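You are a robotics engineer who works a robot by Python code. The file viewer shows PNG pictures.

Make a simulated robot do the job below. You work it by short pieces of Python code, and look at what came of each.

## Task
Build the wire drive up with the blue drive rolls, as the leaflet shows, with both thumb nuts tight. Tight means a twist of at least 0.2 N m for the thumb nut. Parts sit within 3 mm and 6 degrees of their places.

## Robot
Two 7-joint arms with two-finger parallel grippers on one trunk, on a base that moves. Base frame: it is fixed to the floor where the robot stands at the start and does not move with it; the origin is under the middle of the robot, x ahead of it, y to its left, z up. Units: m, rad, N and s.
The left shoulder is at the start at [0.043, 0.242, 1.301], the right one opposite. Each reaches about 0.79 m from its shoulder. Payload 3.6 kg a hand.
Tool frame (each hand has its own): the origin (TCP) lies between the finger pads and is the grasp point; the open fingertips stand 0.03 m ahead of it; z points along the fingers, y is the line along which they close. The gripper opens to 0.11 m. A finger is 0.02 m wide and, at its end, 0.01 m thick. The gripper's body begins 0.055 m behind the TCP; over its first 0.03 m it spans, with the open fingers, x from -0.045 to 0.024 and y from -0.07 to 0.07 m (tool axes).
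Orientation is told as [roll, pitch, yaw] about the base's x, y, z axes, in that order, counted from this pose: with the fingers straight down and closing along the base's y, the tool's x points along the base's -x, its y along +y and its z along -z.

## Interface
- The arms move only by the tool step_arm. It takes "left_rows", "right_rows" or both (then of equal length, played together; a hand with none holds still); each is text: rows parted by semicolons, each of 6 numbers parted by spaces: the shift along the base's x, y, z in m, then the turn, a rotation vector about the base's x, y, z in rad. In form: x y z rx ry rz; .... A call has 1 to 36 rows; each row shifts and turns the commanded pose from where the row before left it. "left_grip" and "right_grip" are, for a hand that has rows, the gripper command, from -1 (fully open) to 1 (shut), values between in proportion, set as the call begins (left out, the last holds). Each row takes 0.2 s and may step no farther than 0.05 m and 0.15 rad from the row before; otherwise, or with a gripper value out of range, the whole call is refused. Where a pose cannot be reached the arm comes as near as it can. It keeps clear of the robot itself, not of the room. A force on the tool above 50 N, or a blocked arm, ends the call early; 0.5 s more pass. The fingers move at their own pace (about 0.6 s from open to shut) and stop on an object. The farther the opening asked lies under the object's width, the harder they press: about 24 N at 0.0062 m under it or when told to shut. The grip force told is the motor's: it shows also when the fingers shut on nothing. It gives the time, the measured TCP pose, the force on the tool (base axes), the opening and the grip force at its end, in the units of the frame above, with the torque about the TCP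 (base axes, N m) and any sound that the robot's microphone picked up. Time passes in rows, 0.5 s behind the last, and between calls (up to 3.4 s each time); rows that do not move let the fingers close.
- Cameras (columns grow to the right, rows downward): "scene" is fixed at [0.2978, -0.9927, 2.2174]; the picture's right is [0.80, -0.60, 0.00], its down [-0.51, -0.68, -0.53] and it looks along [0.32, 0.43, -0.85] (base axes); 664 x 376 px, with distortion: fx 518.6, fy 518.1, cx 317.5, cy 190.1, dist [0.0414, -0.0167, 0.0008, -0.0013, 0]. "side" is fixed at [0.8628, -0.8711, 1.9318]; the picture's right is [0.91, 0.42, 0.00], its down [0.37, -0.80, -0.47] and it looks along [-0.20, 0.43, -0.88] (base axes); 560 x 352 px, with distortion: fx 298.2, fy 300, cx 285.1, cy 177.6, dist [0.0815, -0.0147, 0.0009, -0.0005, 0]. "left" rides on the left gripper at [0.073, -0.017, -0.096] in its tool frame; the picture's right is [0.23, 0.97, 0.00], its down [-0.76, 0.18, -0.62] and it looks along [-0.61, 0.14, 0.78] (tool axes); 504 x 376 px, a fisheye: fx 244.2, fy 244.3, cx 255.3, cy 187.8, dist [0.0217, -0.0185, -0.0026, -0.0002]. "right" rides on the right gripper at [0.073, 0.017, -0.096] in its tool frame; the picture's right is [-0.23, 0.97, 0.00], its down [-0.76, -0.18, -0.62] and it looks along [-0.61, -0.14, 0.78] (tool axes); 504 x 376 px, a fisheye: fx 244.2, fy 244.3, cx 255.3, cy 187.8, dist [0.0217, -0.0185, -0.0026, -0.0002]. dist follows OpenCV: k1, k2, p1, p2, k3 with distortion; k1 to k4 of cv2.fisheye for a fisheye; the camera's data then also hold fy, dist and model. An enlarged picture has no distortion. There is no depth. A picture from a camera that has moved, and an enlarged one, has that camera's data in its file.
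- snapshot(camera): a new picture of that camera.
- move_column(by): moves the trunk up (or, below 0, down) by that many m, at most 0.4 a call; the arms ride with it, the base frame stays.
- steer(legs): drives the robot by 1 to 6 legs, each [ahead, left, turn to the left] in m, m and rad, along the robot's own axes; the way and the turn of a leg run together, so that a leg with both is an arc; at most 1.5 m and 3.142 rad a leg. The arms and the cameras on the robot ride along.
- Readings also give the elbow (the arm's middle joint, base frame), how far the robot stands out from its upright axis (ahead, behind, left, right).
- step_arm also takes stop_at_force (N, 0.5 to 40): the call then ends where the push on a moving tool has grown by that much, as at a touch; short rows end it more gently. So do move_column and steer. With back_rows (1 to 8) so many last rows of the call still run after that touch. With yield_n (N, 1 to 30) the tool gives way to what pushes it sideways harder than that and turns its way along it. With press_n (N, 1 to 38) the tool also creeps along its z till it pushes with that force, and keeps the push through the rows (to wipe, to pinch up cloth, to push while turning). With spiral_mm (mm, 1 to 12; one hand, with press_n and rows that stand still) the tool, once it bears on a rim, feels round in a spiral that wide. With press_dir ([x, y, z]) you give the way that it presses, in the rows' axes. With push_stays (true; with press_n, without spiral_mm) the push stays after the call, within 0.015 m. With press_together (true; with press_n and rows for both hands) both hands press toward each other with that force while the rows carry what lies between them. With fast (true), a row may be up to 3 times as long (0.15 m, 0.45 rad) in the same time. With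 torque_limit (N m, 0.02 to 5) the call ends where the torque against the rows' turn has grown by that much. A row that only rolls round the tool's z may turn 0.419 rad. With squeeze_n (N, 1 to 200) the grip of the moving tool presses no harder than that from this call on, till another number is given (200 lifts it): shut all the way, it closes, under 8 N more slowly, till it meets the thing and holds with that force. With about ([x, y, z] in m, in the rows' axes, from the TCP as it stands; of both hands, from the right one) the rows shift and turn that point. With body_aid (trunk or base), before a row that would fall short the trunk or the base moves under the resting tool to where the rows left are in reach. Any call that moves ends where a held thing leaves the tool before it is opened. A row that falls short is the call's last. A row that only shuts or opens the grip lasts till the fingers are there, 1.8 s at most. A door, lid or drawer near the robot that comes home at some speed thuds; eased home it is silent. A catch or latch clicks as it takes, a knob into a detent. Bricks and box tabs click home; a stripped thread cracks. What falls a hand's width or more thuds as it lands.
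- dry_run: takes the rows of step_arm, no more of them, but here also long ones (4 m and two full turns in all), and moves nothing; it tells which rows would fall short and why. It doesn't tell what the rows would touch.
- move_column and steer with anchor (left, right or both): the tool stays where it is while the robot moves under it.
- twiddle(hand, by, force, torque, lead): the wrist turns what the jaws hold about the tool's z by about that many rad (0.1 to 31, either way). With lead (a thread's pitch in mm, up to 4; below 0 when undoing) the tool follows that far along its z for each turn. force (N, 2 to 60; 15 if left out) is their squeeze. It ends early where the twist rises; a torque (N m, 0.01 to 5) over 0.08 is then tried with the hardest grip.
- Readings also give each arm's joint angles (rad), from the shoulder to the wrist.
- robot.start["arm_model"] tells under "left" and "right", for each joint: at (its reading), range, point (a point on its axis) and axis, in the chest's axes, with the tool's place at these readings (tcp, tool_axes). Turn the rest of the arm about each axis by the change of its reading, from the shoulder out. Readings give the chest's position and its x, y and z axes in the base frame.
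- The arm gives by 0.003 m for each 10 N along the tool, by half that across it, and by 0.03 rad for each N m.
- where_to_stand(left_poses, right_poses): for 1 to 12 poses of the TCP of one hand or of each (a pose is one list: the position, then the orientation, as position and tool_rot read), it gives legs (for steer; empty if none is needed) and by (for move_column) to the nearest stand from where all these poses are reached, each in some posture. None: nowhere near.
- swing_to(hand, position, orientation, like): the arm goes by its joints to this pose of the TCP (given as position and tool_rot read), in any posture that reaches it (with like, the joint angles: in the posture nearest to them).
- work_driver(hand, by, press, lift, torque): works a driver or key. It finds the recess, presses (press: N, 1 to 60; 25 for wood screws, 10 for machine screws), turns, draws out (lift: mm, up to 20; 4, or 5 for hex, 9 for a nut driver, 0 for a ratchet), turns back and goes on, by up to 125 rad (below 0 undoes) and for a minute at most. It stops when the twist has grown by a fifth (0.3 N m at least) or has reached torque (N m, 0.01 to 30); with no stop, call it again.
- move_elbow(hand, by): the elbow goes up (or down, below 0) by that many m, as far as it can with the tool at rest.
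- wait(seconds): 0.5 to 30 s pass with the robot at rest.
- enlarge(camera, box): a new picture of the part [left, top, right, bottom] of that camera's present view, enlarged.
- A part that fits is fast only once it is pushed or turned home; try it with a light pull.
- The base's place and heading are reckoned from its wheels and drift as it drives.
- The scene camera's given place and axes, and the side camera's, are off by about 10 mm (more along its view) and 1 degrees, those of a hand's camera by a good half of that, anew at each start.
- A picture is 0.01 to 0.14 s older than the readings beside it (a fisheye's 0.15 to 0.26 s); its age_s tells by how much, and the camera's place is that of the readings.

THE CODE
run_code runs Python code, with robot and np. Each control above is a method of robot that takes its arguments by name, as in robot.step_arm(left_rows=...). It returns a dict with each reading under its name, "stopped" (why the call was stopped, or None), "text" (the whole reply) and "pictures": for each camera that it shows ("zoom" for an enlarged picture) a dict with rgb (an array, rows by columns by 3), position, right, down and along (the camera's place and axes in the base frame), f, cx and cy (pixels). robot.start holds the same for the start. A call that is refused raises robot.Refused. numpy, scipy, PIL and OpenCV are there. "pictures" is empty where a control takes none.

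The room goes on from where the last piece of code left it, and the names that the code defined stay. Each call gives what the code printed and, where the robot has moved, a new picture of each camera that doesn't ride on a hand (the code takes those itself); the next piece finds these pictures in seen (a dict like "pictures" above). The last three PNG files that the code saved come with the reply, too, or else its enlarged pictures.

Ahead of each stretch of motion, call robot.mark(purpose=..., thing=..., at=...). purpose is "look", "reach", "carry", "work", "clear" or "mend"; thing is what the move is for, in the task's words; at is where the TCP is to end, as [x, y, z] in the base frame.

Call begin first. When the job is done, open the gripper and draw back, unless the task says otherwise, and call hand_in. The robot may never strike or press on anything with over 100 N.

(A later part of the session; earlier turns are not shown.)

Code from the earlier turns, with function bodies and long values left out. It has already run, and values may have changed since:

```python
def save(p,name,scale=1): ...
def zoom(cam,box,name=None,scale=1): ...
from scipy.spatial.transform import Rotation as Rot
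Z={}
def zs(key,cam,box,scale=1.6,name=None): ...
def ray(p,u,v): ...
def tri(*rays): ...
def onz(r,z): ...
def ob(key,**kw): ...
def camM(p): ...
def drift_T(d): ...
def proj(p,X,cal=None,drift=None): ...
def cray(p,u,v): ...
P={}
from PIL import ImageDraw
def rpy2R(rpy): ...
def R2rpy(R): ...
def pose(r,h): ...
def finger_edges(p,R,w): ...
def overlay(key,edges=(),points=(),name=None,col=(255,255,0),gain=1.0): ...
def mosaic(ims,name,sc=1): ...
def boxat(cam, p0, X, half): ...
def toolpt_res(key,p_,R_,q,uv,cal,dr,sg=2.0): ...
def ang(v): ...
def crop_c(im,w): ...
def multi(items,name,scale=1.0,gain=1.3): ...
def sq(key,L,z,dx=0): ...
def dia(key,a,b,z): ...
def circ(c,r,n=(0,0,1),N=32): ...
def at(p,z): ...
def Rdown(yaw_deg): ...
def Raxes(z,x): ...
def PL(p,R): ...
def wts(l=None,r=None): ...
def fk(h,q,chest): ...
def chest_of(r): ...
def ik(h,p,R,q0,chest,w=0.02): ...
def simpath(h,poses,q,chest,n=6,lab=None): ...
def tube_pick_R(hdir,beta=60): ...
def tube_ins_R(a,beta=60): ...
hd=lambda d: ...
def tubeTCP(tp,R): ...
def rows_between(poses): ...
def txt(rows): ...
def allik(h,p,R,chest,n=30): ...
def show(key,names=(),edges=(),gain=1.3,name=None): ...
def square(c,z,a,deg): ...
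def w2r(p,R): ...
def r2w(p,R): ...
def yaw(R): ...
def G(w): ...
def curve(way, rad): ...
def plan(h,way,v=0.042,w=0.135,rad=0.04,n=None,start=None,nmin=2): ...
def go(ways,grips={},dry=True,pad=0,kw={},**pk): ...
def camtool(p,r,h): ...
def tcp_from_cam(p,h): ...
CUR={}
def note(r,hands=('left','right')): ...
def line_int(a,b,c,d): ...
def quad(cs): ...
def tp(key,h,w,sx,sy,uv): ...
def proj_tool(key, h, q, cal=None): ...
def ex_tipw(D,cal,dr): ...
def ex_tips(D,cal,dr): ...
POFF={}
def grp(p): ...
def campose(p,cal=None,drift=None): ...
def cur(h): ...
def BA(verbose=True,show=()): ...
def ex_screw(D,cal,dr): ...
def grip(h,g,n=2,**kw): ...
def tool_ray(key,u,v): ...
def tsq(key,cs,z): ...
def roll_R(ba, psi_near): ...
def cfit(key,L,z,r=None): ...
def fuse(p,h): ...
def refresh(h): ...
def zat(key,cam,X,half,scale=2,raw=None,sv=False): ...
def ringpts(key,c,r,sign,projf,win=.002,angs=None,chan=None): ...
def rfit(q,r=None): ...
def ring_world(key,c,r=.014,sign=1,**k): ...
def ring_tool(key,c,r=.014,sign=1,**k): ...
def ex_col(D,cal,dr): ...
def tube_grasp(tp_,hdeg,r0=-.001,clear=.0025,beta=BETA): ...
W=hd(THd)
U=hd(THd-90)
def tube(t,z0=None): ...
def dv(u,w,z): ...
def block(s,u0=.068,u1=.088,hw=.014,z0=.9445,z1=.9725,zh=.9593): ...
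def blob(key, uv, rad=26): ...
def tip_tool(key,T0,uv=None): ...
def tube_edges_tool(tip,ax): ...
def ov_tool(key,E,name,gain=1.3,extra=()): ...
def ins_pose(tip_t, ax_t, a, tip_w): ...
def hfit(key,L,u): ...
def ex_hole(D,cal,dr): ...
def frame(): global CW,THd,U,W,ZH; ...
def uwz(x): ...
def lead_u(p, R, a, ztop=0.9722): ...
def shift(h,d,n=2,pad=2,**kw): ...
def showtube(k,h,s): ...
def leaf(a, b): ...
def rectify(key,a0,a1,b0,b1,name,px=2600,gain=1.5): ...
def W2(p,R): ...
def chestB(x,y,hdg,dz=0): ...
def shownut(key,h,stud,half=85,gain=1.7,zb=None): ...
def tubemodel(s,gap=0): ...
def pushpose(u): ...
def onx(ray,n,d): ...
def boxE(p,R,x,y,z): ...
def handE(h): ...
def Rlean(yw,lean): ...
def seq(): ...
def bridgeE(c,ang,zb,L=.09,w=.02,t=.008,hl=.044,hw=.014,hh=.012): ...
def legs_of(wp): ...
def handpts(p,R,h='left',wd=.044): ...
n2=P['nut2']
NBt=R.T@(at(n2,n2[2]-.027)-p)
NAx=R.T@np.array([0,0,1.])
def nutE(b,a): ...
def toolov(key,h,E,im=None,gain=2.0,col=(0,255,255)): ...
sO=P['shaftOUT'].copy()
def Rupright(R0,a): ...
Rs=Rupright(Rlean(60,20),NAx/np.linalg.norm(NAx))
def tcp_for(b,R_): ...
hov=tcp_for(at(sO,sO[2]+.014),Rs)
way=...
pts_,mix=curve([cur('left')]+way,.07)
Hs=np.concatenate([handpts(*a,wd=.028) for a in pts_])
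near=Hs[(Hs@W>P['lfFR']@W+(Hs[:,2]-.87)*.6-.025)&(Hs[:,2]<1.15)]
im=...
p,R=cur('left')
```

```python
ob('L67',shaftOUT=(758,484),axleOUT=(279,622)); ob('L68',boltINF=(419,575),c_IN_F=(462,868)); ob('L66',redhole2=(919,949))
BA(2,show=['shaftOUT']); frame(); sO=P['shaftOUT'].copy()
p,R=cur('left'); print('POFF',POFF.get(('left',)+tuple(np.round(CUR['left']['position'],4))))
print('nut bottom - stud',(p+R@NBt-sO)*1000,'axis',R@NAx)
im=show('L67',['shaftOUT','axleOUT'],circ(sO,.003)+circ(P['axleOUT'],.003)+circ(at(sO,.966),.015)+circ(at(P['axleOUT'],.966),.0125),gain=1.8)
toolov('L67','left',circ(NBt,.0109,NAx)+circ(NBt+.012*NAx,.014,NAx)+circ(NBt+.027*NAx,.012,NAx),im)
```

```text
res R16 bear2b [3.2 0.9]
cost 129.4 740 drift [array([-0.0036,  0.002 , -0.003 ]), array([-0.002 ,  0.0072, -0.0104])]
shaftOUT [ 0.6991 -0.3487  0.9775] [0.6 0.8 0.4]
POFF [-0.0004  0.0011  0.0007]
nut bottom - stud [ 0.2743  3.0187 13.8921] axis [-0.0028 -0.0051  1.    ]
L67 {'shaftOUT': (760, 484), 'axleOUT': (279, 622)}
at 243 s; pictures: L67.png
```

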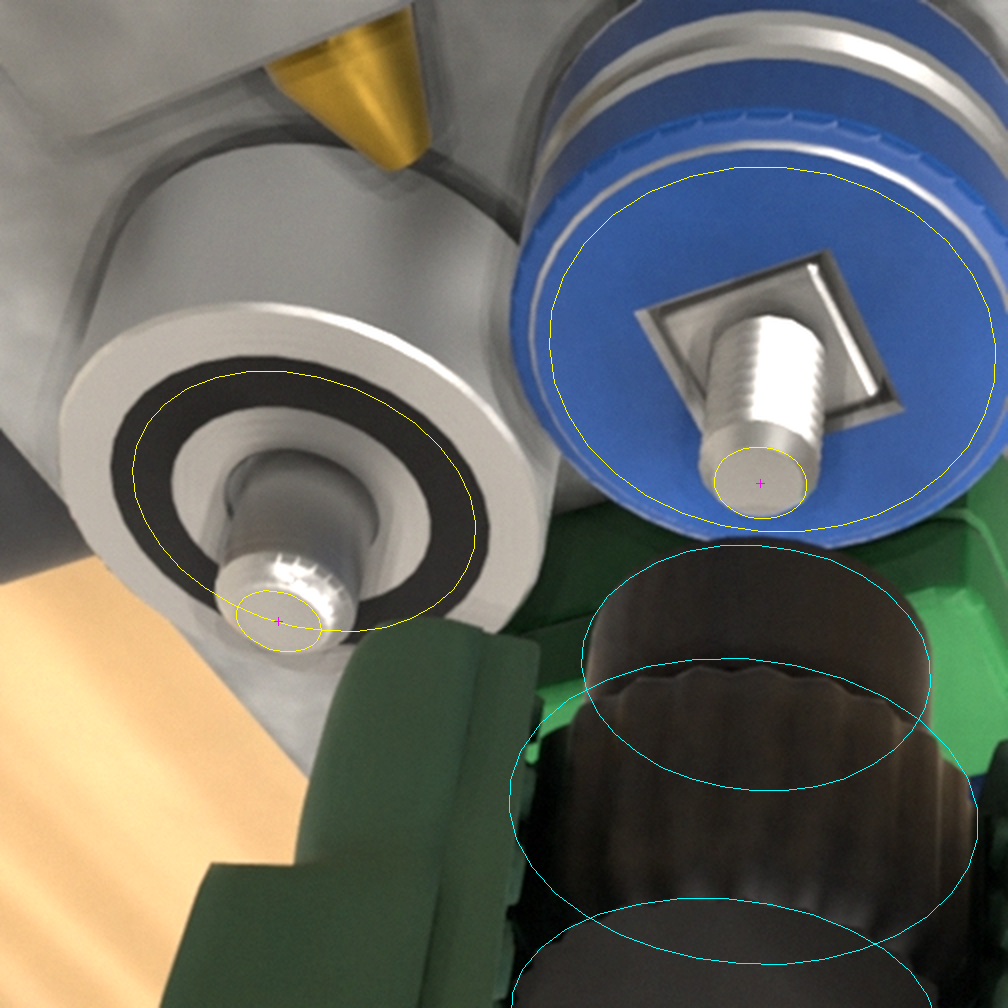

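```python
NBt=NBt-.0006*NAx+[0,.0002,0]
p,R=cur('left'); Rw=w2r(np.zeros(3),np.eye(3))[1]
d=sO-(p+R@NBt); print(d); d[2]=0
rows=[np.r_[Rw@(d/3+[0,0,-.0025]),0,0,0]]*3+[np.r_[0,0,-s,0,0,0] for s in [.002,.002]+[.0015]*5+[.001]*6]
r=robot.step_arm(left_rows=txt(rows),stop_at_force=4); note(r,hands=['left']); p,R=cur('left'); print('nut bottom - stud',(p+R@NBt-sO)*1000,(p+R@NBt)[2])
zat('L69','left',at(sO,.975),75); im=show('L69',['shaftOUT','axleOUT'],circ(at(sO,.966),.0162)+circ(P['axleOUT'],.003),gain=1.8)
toolov('L69','left',circ(NBt,.0109,NAx)+circ(NBt+.0276*NAx,.012,NAx),im)
```

```text
[-0.0001 -0.0031 -0.0133]
t 244.8 stopped: stopped in row 9 (left hand): the force on the tool changed by as much as was asked; the commanded pose now lies on the row's line, as far along as the tool got
  left [0.6979, -0.3642, 1.0163] [-0.001, -0.356, 1.055] [-0.5, 0.3, 1.5] [0.01, 0.02, 0.03] 0.0258 24.4 [1.183, 1.963, -1.677, 1.676, 1.712, -0.833, 0.757]
  + left joints allow a turn about the tool's z of [3.665, -2.269]
  + stopped in row 9 (left hand) the force on the tool changed by as much as was asked; the commanded pose now lies on the row's line, as far along as the tool got
nut bottom - stud [-0.6778 -1.26   -0.4668] 0.9769995318063526
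L69 {'shaftOUT': (502, 571), 'axleOUT': (192, 648)}
at 245 s; pictures: scene, side, L69.png
```

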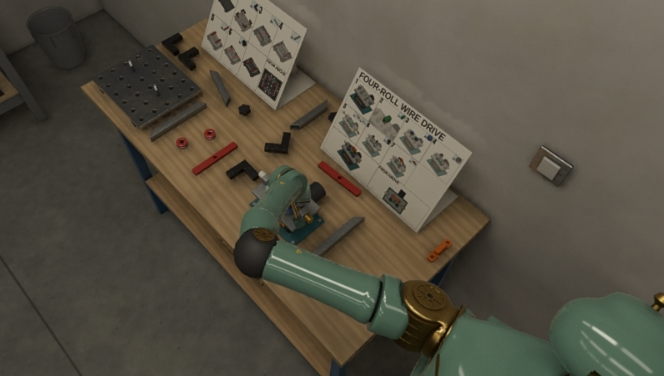

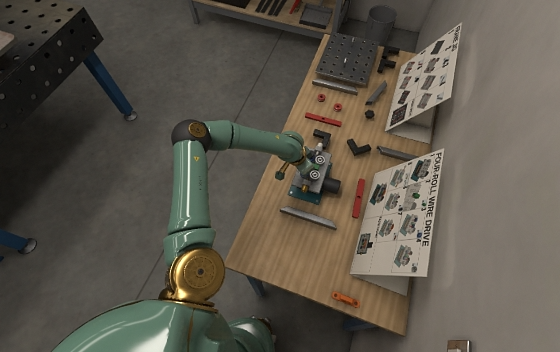

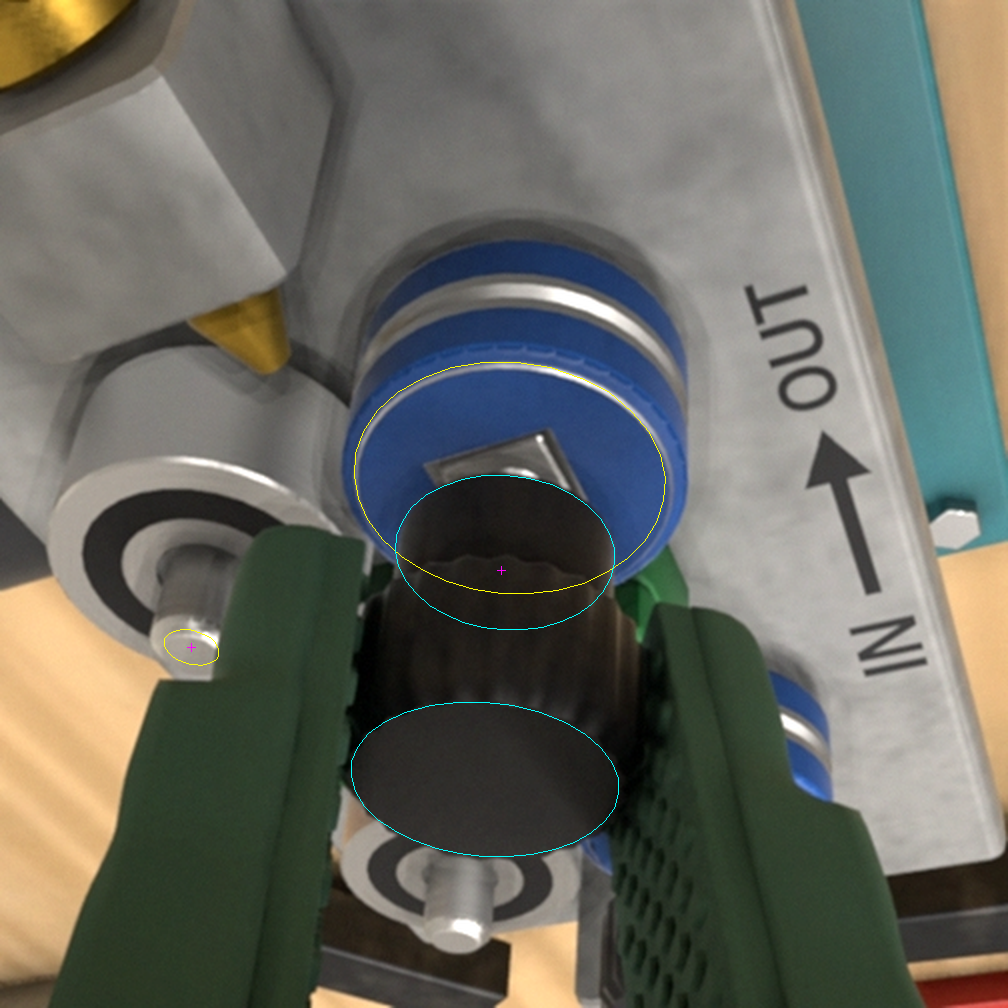

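```python
zat('L70','left',at(P['axleOUT'],.972),40); show('L70',['axleOUT'],circ(P['axleOUT'],.003)+circ(at(P['axleOUT'],.966),.0137)+circ(at(P['axleOUT'],.966),.0095),gain=1.5)
zat('L71','left',P['axleIN'],25); show('L71',['axleIN'],circ(P['axleIN'],.003),gain=1.2)
zat('L72','left',at(sO,.968),40); im=show('L72',[],circ(at(sO,.966),.0162)+circ(at(sO,.966),.004),gain=1.7); toolov('L72','left',circ(NBt,.0109,NAx),im)
```

```text
L70 {'axleOUT': (521, 614)}
L71 {'axleIN': (520, 509)}
L72 {}
at 245 s; pictures: L70.png, L71.png, L72.png
```

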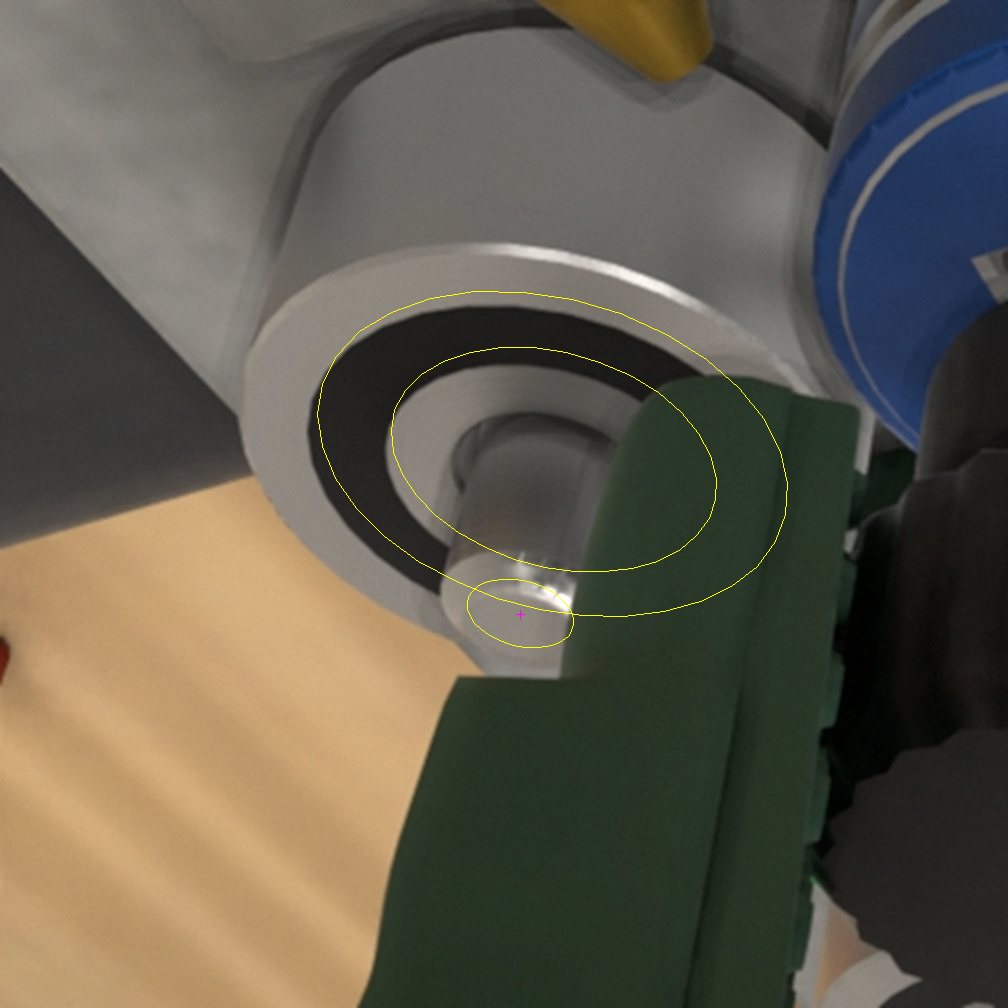

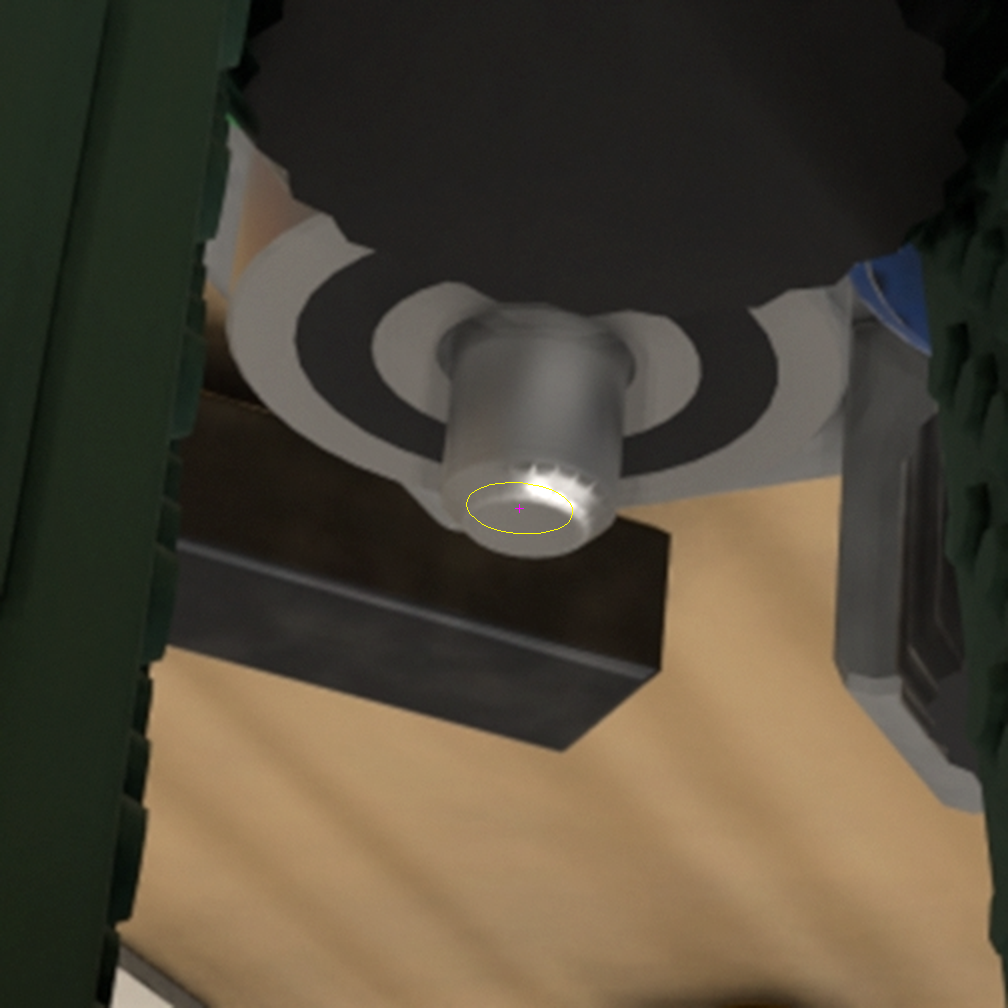

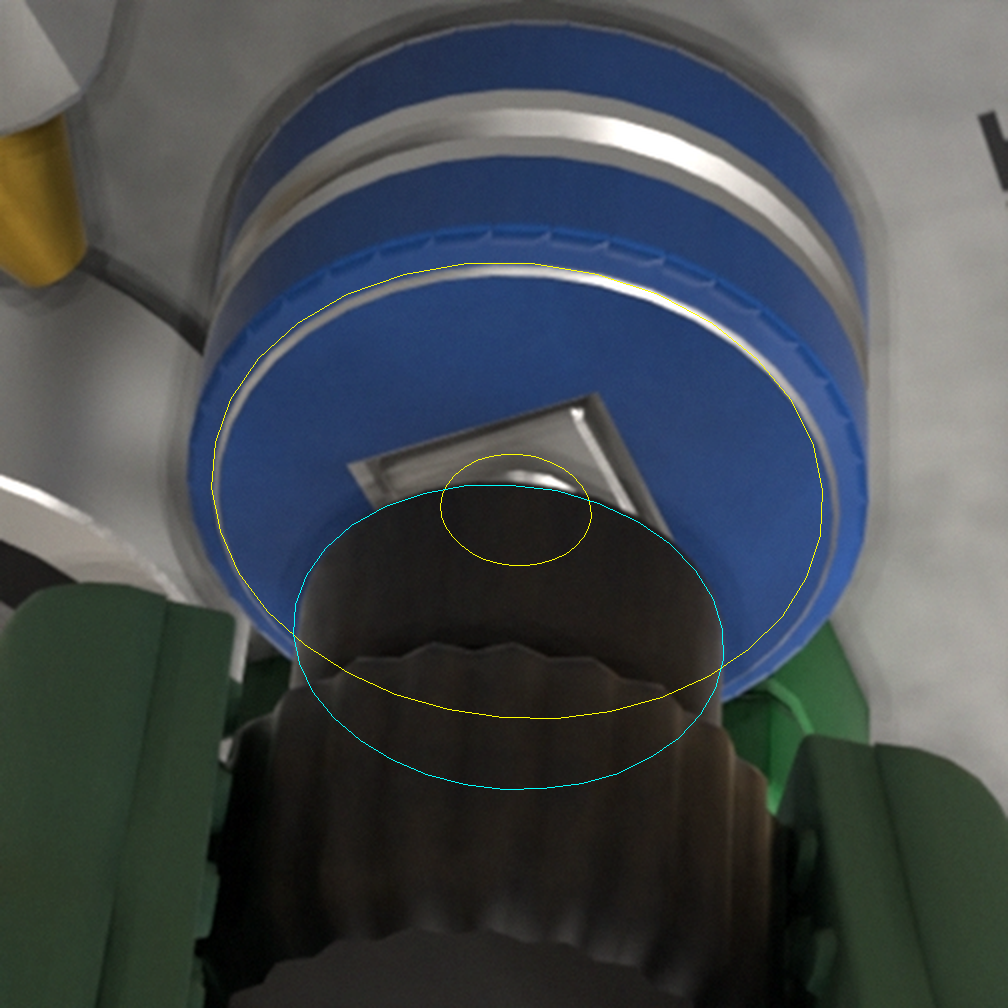

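```python
ob('L71',axleIN=(528,528)); ob('L70',axleOUT=(520,630)); ob('L69',boltINF=(955,528),c_IN_F=(1002,857))
BA(2,show=['shaftOUT']); frame(); sO=P['shaftOUT'].copy()
p,R=cur('left'); print('POFF',POFF.get(('left',)+tuple(np.round(CUR['left']['position'],4))))
print('nut bottom - stud',(p+R@NBt-sO)*1000,'axis',R@NAx)
im=show('L72',[],circ(at(sO,.966),.0162)+circ(at(sO,.9655),.004)+circ(sO,.003),gain=1.7); toolov('L72','left',circ(NBt,.0109,NAx)+circ(NBt,.004,NAx),im)
```

```text
cost 132.0 751 drift [array([-0.0036,  0.002 , -0.0029]), array([-0.0019,  0.0073, -0.0106])]
shaftOUT [ 0.6991 -0.3487  0.9775] [0.6 0.8 0.4]
POFF [ 0.0004  0.0002 -0.0014]
nut bottom - stud [-0.0721 -0.9586 -1.9342] axis [-0.0023 -0.0062  1.    ]
L72 {}
at 245 s; pictures: L72.png
```

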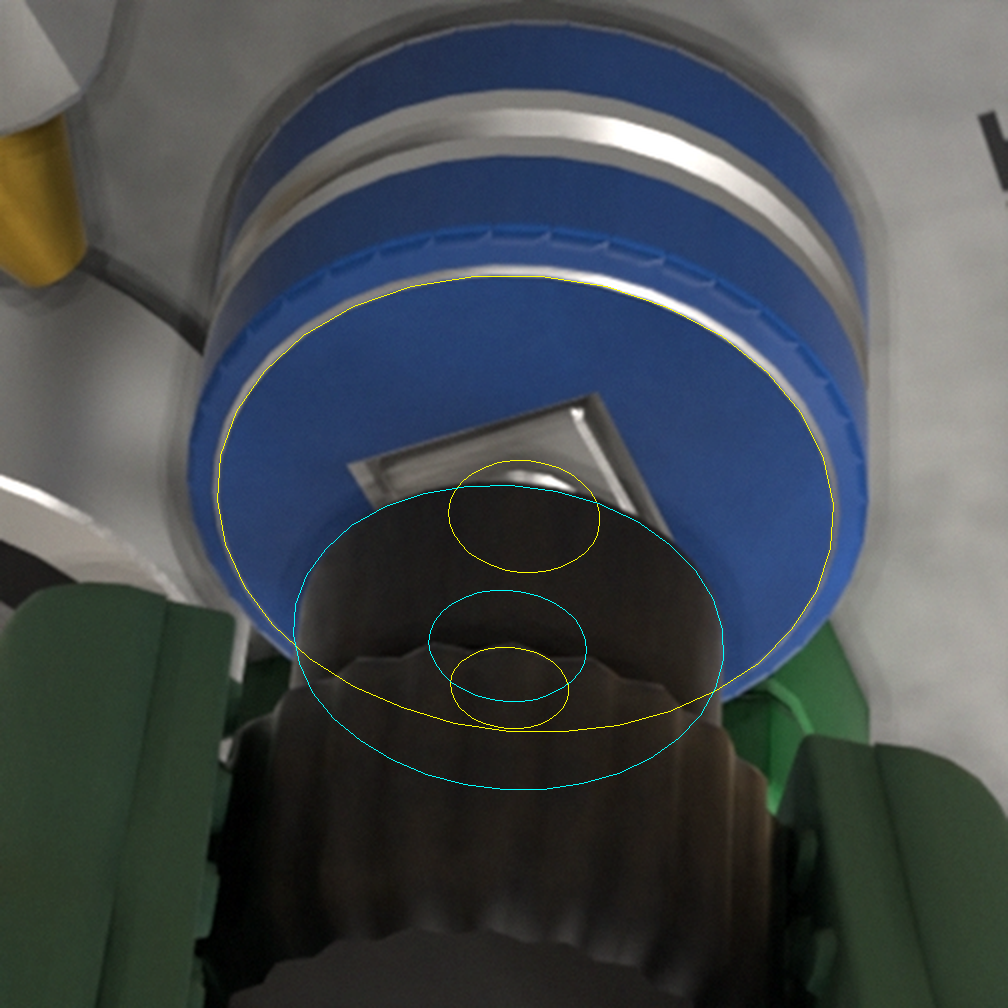

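```python
Rw=w2r(np.zeros(3),np.eye(3))[1]; d=.0012*hd(78)
rows=[np.r_[Rw@(d/2),0,0,0]]*2+[np.r_[0,0,-s,0,0,0] for s in [.001]*8]
r=robot.step_arm(left_rows=txt(rows),stop_at_force=4); note(r,hands=['left']); p,R=cur('left'); print('nut bottom - stud',(p+R@NBt-sO)*1000,(p+R@NBt)[2])
zat('L73','left',at(sO,.975),75); im=show('L73',['shaftOUT','axleOUT','axleIN','boltINF','c_IN_F'],circ(at(sO,.966),.0162)+circ(P['axleOUT'],.003),gain=1.8)
toolov('L73','left',circ(NBt,.0109,NAx)+circ(NBt+.0276*NAx,.012,NAx),im)
```

```text
t 246.5 stopped: stopped in row 6 (left hand): the force on the tool changed by as much as was asked; the commanded pose now lies on the row's line, as far along as the tool got
  left [0.6978, -0.3634, 1.0151] [-0.001, -0.356, 1.055] [-0.5, 0.6, 1.5] [0.03, 0.02, 0.02] 0.0258 24.0 [1.182, 1.96, -1.676, 1.669, 1.717, -0.833, 0.75]
  + left joints allow a turn about the tool's z of [3.665, -2.269]
  + stopped in row 6 (left hand) the force on the tool changed by as much as was asked; the commanded pose now lies on the row's line, as far along as the tool got
nut bottom - stud [ 0.3014 -0.6623 -1.3415] 0.9761808713452362
L73 {'shaftOUT': (502, 572), 'axleOUT': (189, 649), 'axleIN': (452, 937), 'boltINF': (950, 525), 'c_IN_F': (998, 852)}
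at 246 s; pictures: scene, side, L73.png
```

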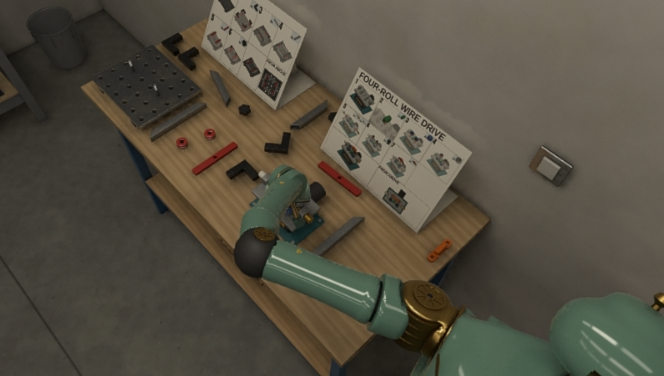

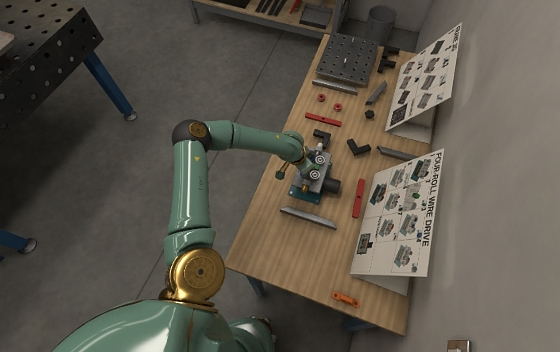

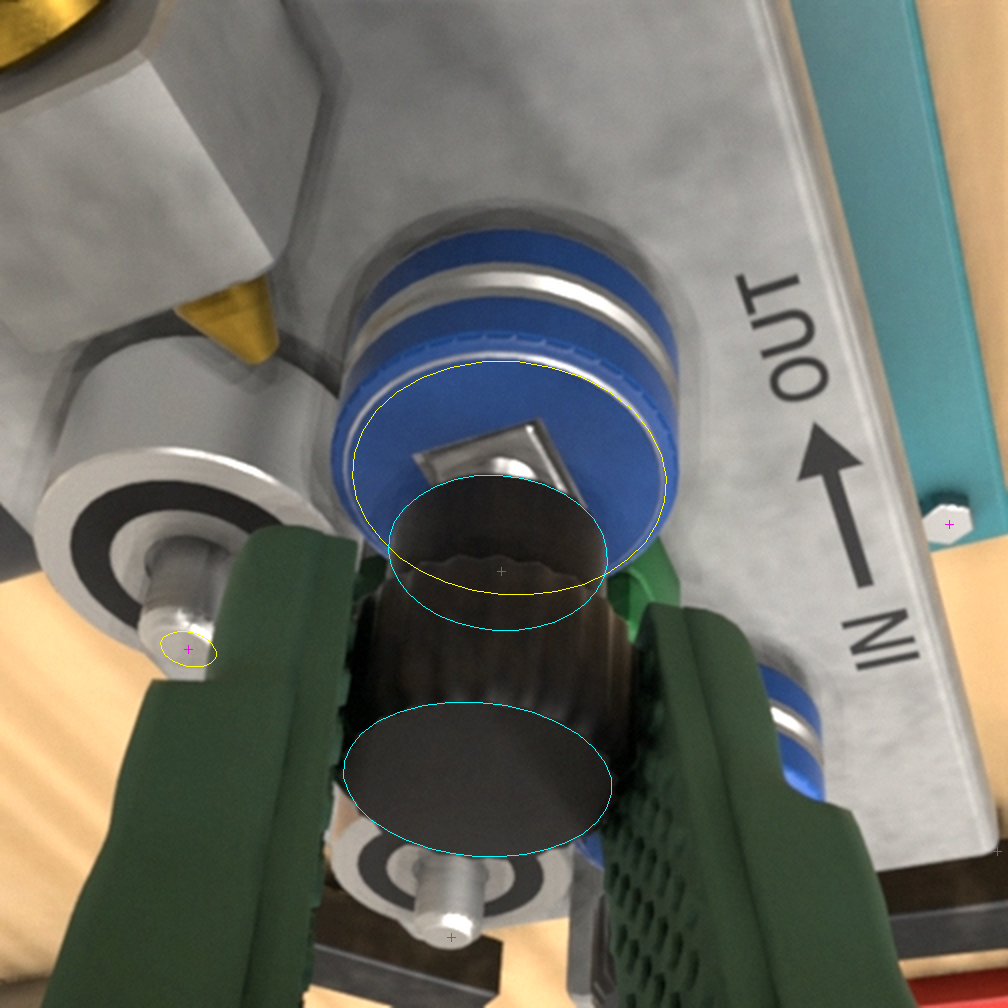

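```python
zat('L74','left',at(sO,.968),40); im=show('L74',[],circ(at(sO,.966),.0162),gain=1.7); toolov('L74','left',circ(NBt,.0109,NAx),im)
zat('C74','scene',at(sO,.985),13); p,R=cur('left'); show('C74',['axleOUT'],circ(p+R@NBt,.0109)+circ(at(sO,.966),.0162)+handE('left'),gain=2)
zat('S74','side',at(sO,.995),15); show('S74',['axleOUT','axleIN'],circ(at(sO,.966),.0162)+handE('left'),gain=1.5)
```

```text
L74 {}
C74 {'axleOUT': (955, 212)}
S74 {'axleOUT': (795, 489), 'axleIN': (915, 141)}
at 246 s; pictures: L74.png, C74.png, S74.png
```

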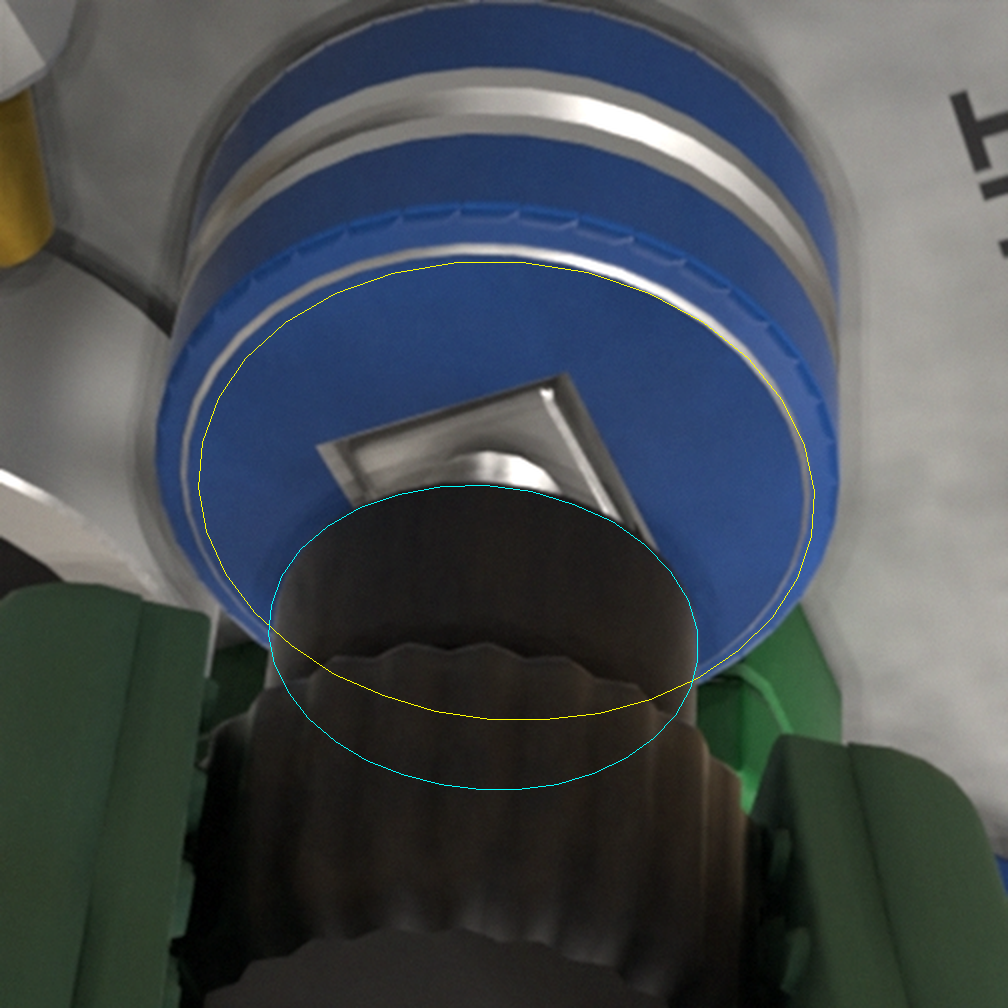

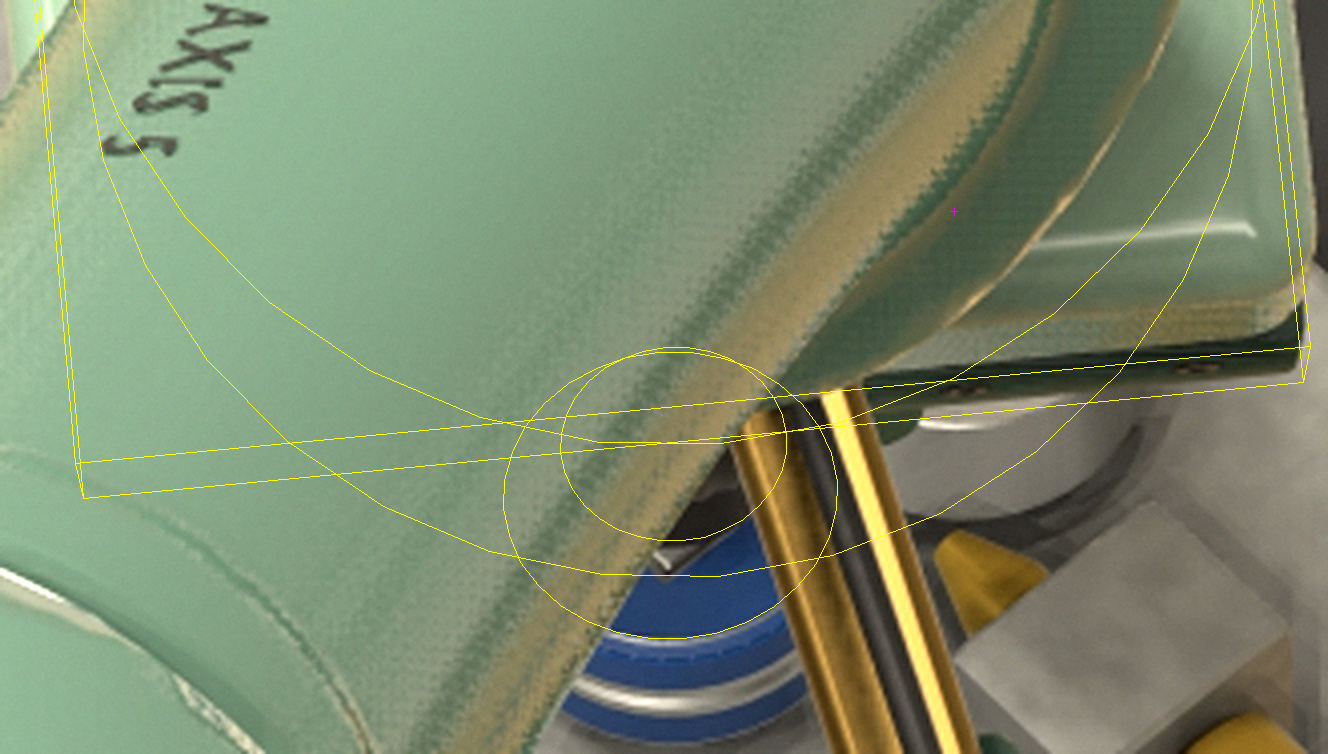

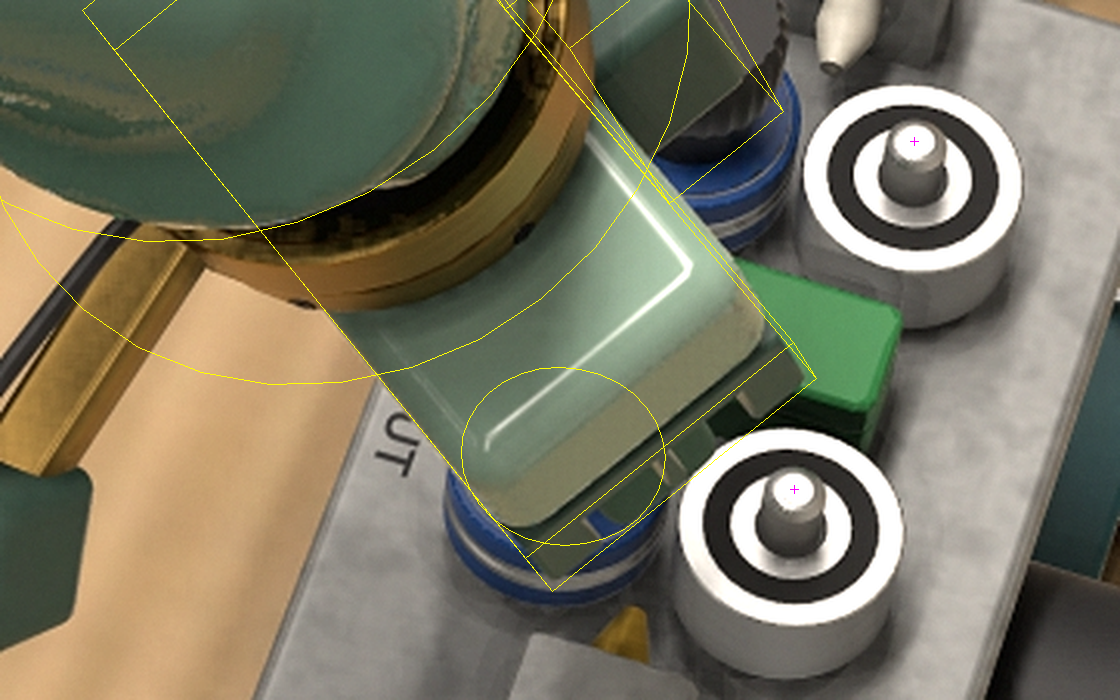

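```python
d=.0015*hd(69)
rows=[np.r_[Rw@(d/2)+[0,0,.0004],0,0,0]]*2+[np.r_[0,0,-s,0,0,0] for s in [.001]*10]
r=robot.step_arm(left_rows=txt(rows),stop_at_force=4); note(r,hands=['left']); p,R=cur('left'); print('nut bottom - stud',(p+R@NBt-sO)*1000,(p+R@NBt)[2])
zat('L75','left',at(sO,.975),75); im=show('L75',['shaftOUT','axleOUT','axleIN','boltINF','c_IN_F'],circ(at(sO,.966),.0162)+circ(P['axleOUT'],.003),gain=1.8)
toolov('L75','left',circ(NBt,.0109,NAx)+circ(NBt+.0276*NAx,.012,NAx),im)
```

```text
t 249.2 stopped: stopped in row 11 (left hand): the force on the tool changed by as much as was asked; the commanded pose now lies on the row's line, as far along as the tool got
  left [0.6987, -0.3604, 1.0079] [-0.001, -0.356, 1.055] [1.6, 1.5, -1.4] [0.0, 0.05, -0.01] 0.0257 23.3 [1.178, 1.944, -1.691, 1.653, 1.71, -0.81, 0.747]
  + left joints allow a turn about the tool's z of [3.665, -2.269]
  + stopped in row 11 (left hand) the force on the tool changed by as much as was asked; the commanded pose now lies on the row's line, as far along as the tool got
nut bottom - stud [ 1.2091  2.4629 -8.1901] 0.9693322298830713
L75 {'shaftOUT': (504, 566), 'axleOUT': (176, 646), 'axleIN': (454, 938), 'boltINF': (970, 504), 'c_IN_F': (1021, 845)}
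at 249 s; pictures: scene, side, L75.png
```

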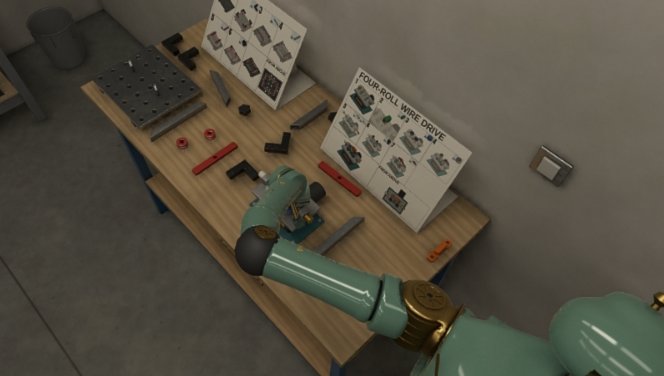

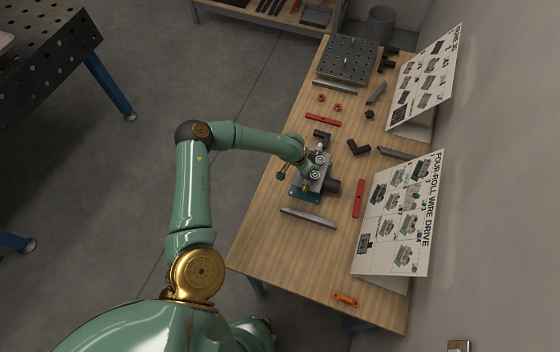

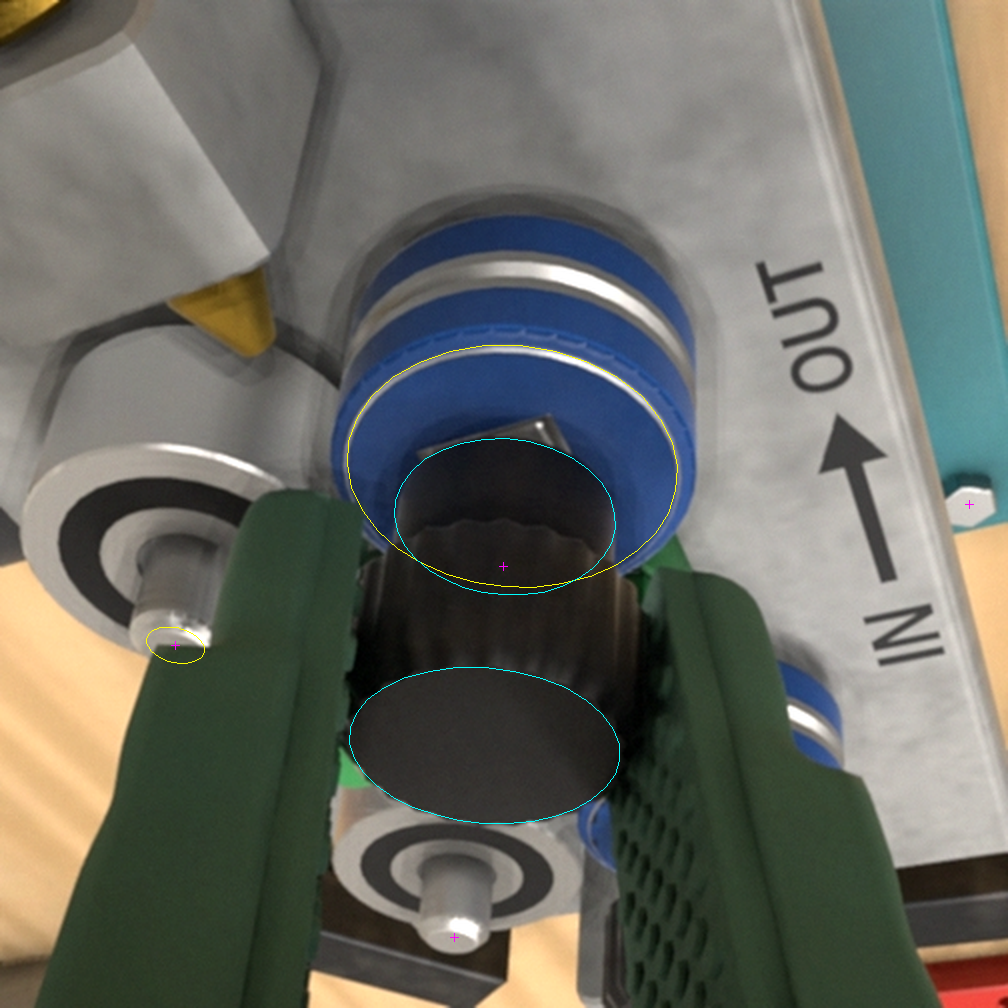

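```python
ob('L75',axleIN=(456,938),boltINF=(970,506)); BA(0); frame(); sO=P['shaftOUT'].copy()
p,R=cur('left'); print('nut bottom - stud',(p+R@NBt-sO)*1000)
tg=at(sO,1.0112)+.0006*hd(62)
robot.mark(purpose='reach',thing='thumb nut',at=w2r(tg,np.eye(3))[0].tolist())
rows=[np.zeros(6)]+plan('left',[(tg,Rdown(60))],v=.02,w=.09)
r=robot.step_arm(left_rows=txt(rows),left_grip=G(.04)); note(r,hands=['left']); p,R=cur('left'); print((p-sO)*1000,R[:,2])
NB=.0404
shownut('L76','left',sO,half=80)
```

```text
nut bottom - stud [ 1.2605  2.0158 -8.0647]
t 251.1 stopped: None
  left [0.7007, -0.3568, 1.0127] [0.0, -0.001, 1.058] [-0.3, 0.8, 0.6] [0.0, 0.0, 0.0] 0.0396 0.1 [1.145, 1.759, -1.553, 1.325, 2.166, -1.353, 0.641]
  + left joints allow a turn about the tool's z of [3.665, -2.443]
[-0.5288 -0.7203 35.3599] [ 0.0002 -0.0009 -1.    ]
{'axleIN': array([ 456., 1005.]), 'axleOUT': array([202., 639.]), 'shaftIN': array([708., 933.]), 'shaftOUT': array([508., 524.])}
at 251 s; pictures: scene, side, L76.png
```

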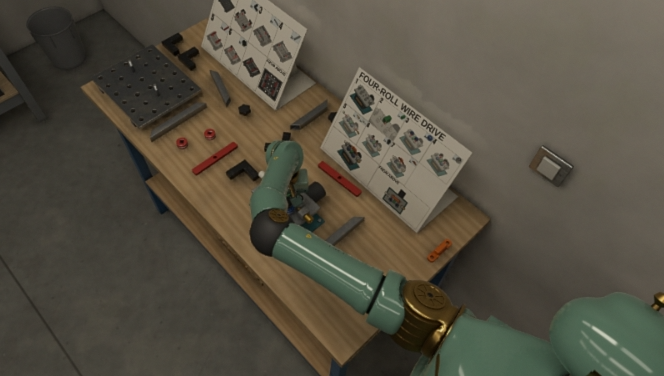

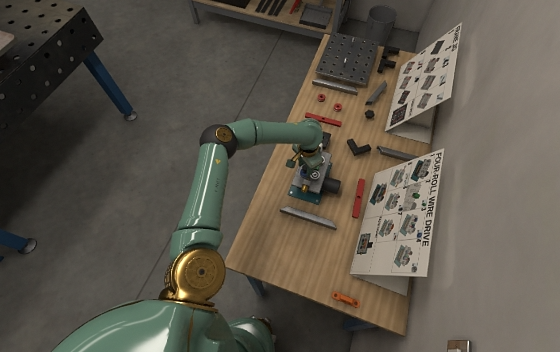

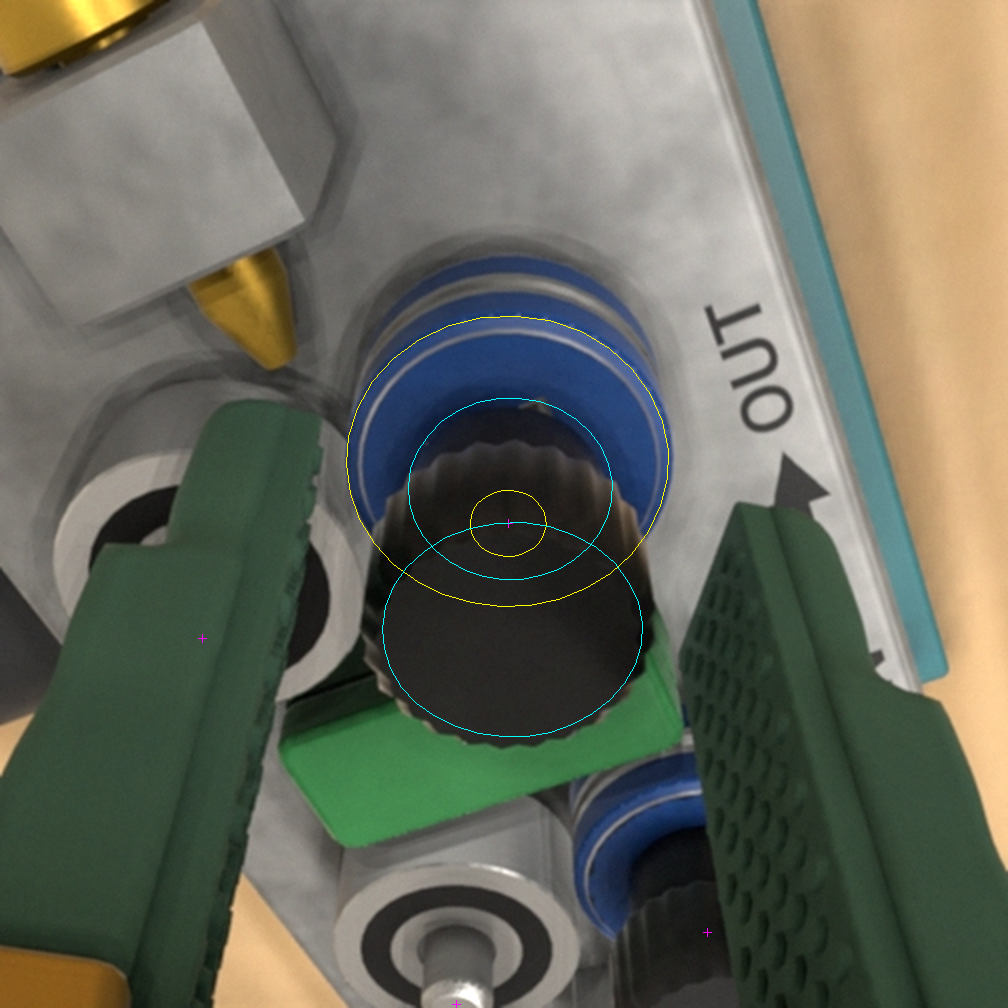

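```python
zat('L77','left',dv(.088,0,.96),42); show('L77',[],tubemodel(1,.0007),gain=1.7); print(uwz(campose(Z['L77'])[0]))
zat('L78','left',P['axleIN']*.5+at(P['shaftIN'],.975)*.5,40); show('L78',['axleIN'],circ(at(P['shaftIN'],.966),.0109),gain=2.0)
```

```text
L77 {}
[ 0.1016 -0.0471  1.1043]
L78 {'axleIN': (246, 578)}
at 251 s; pictures: L77.png, L78.png
```

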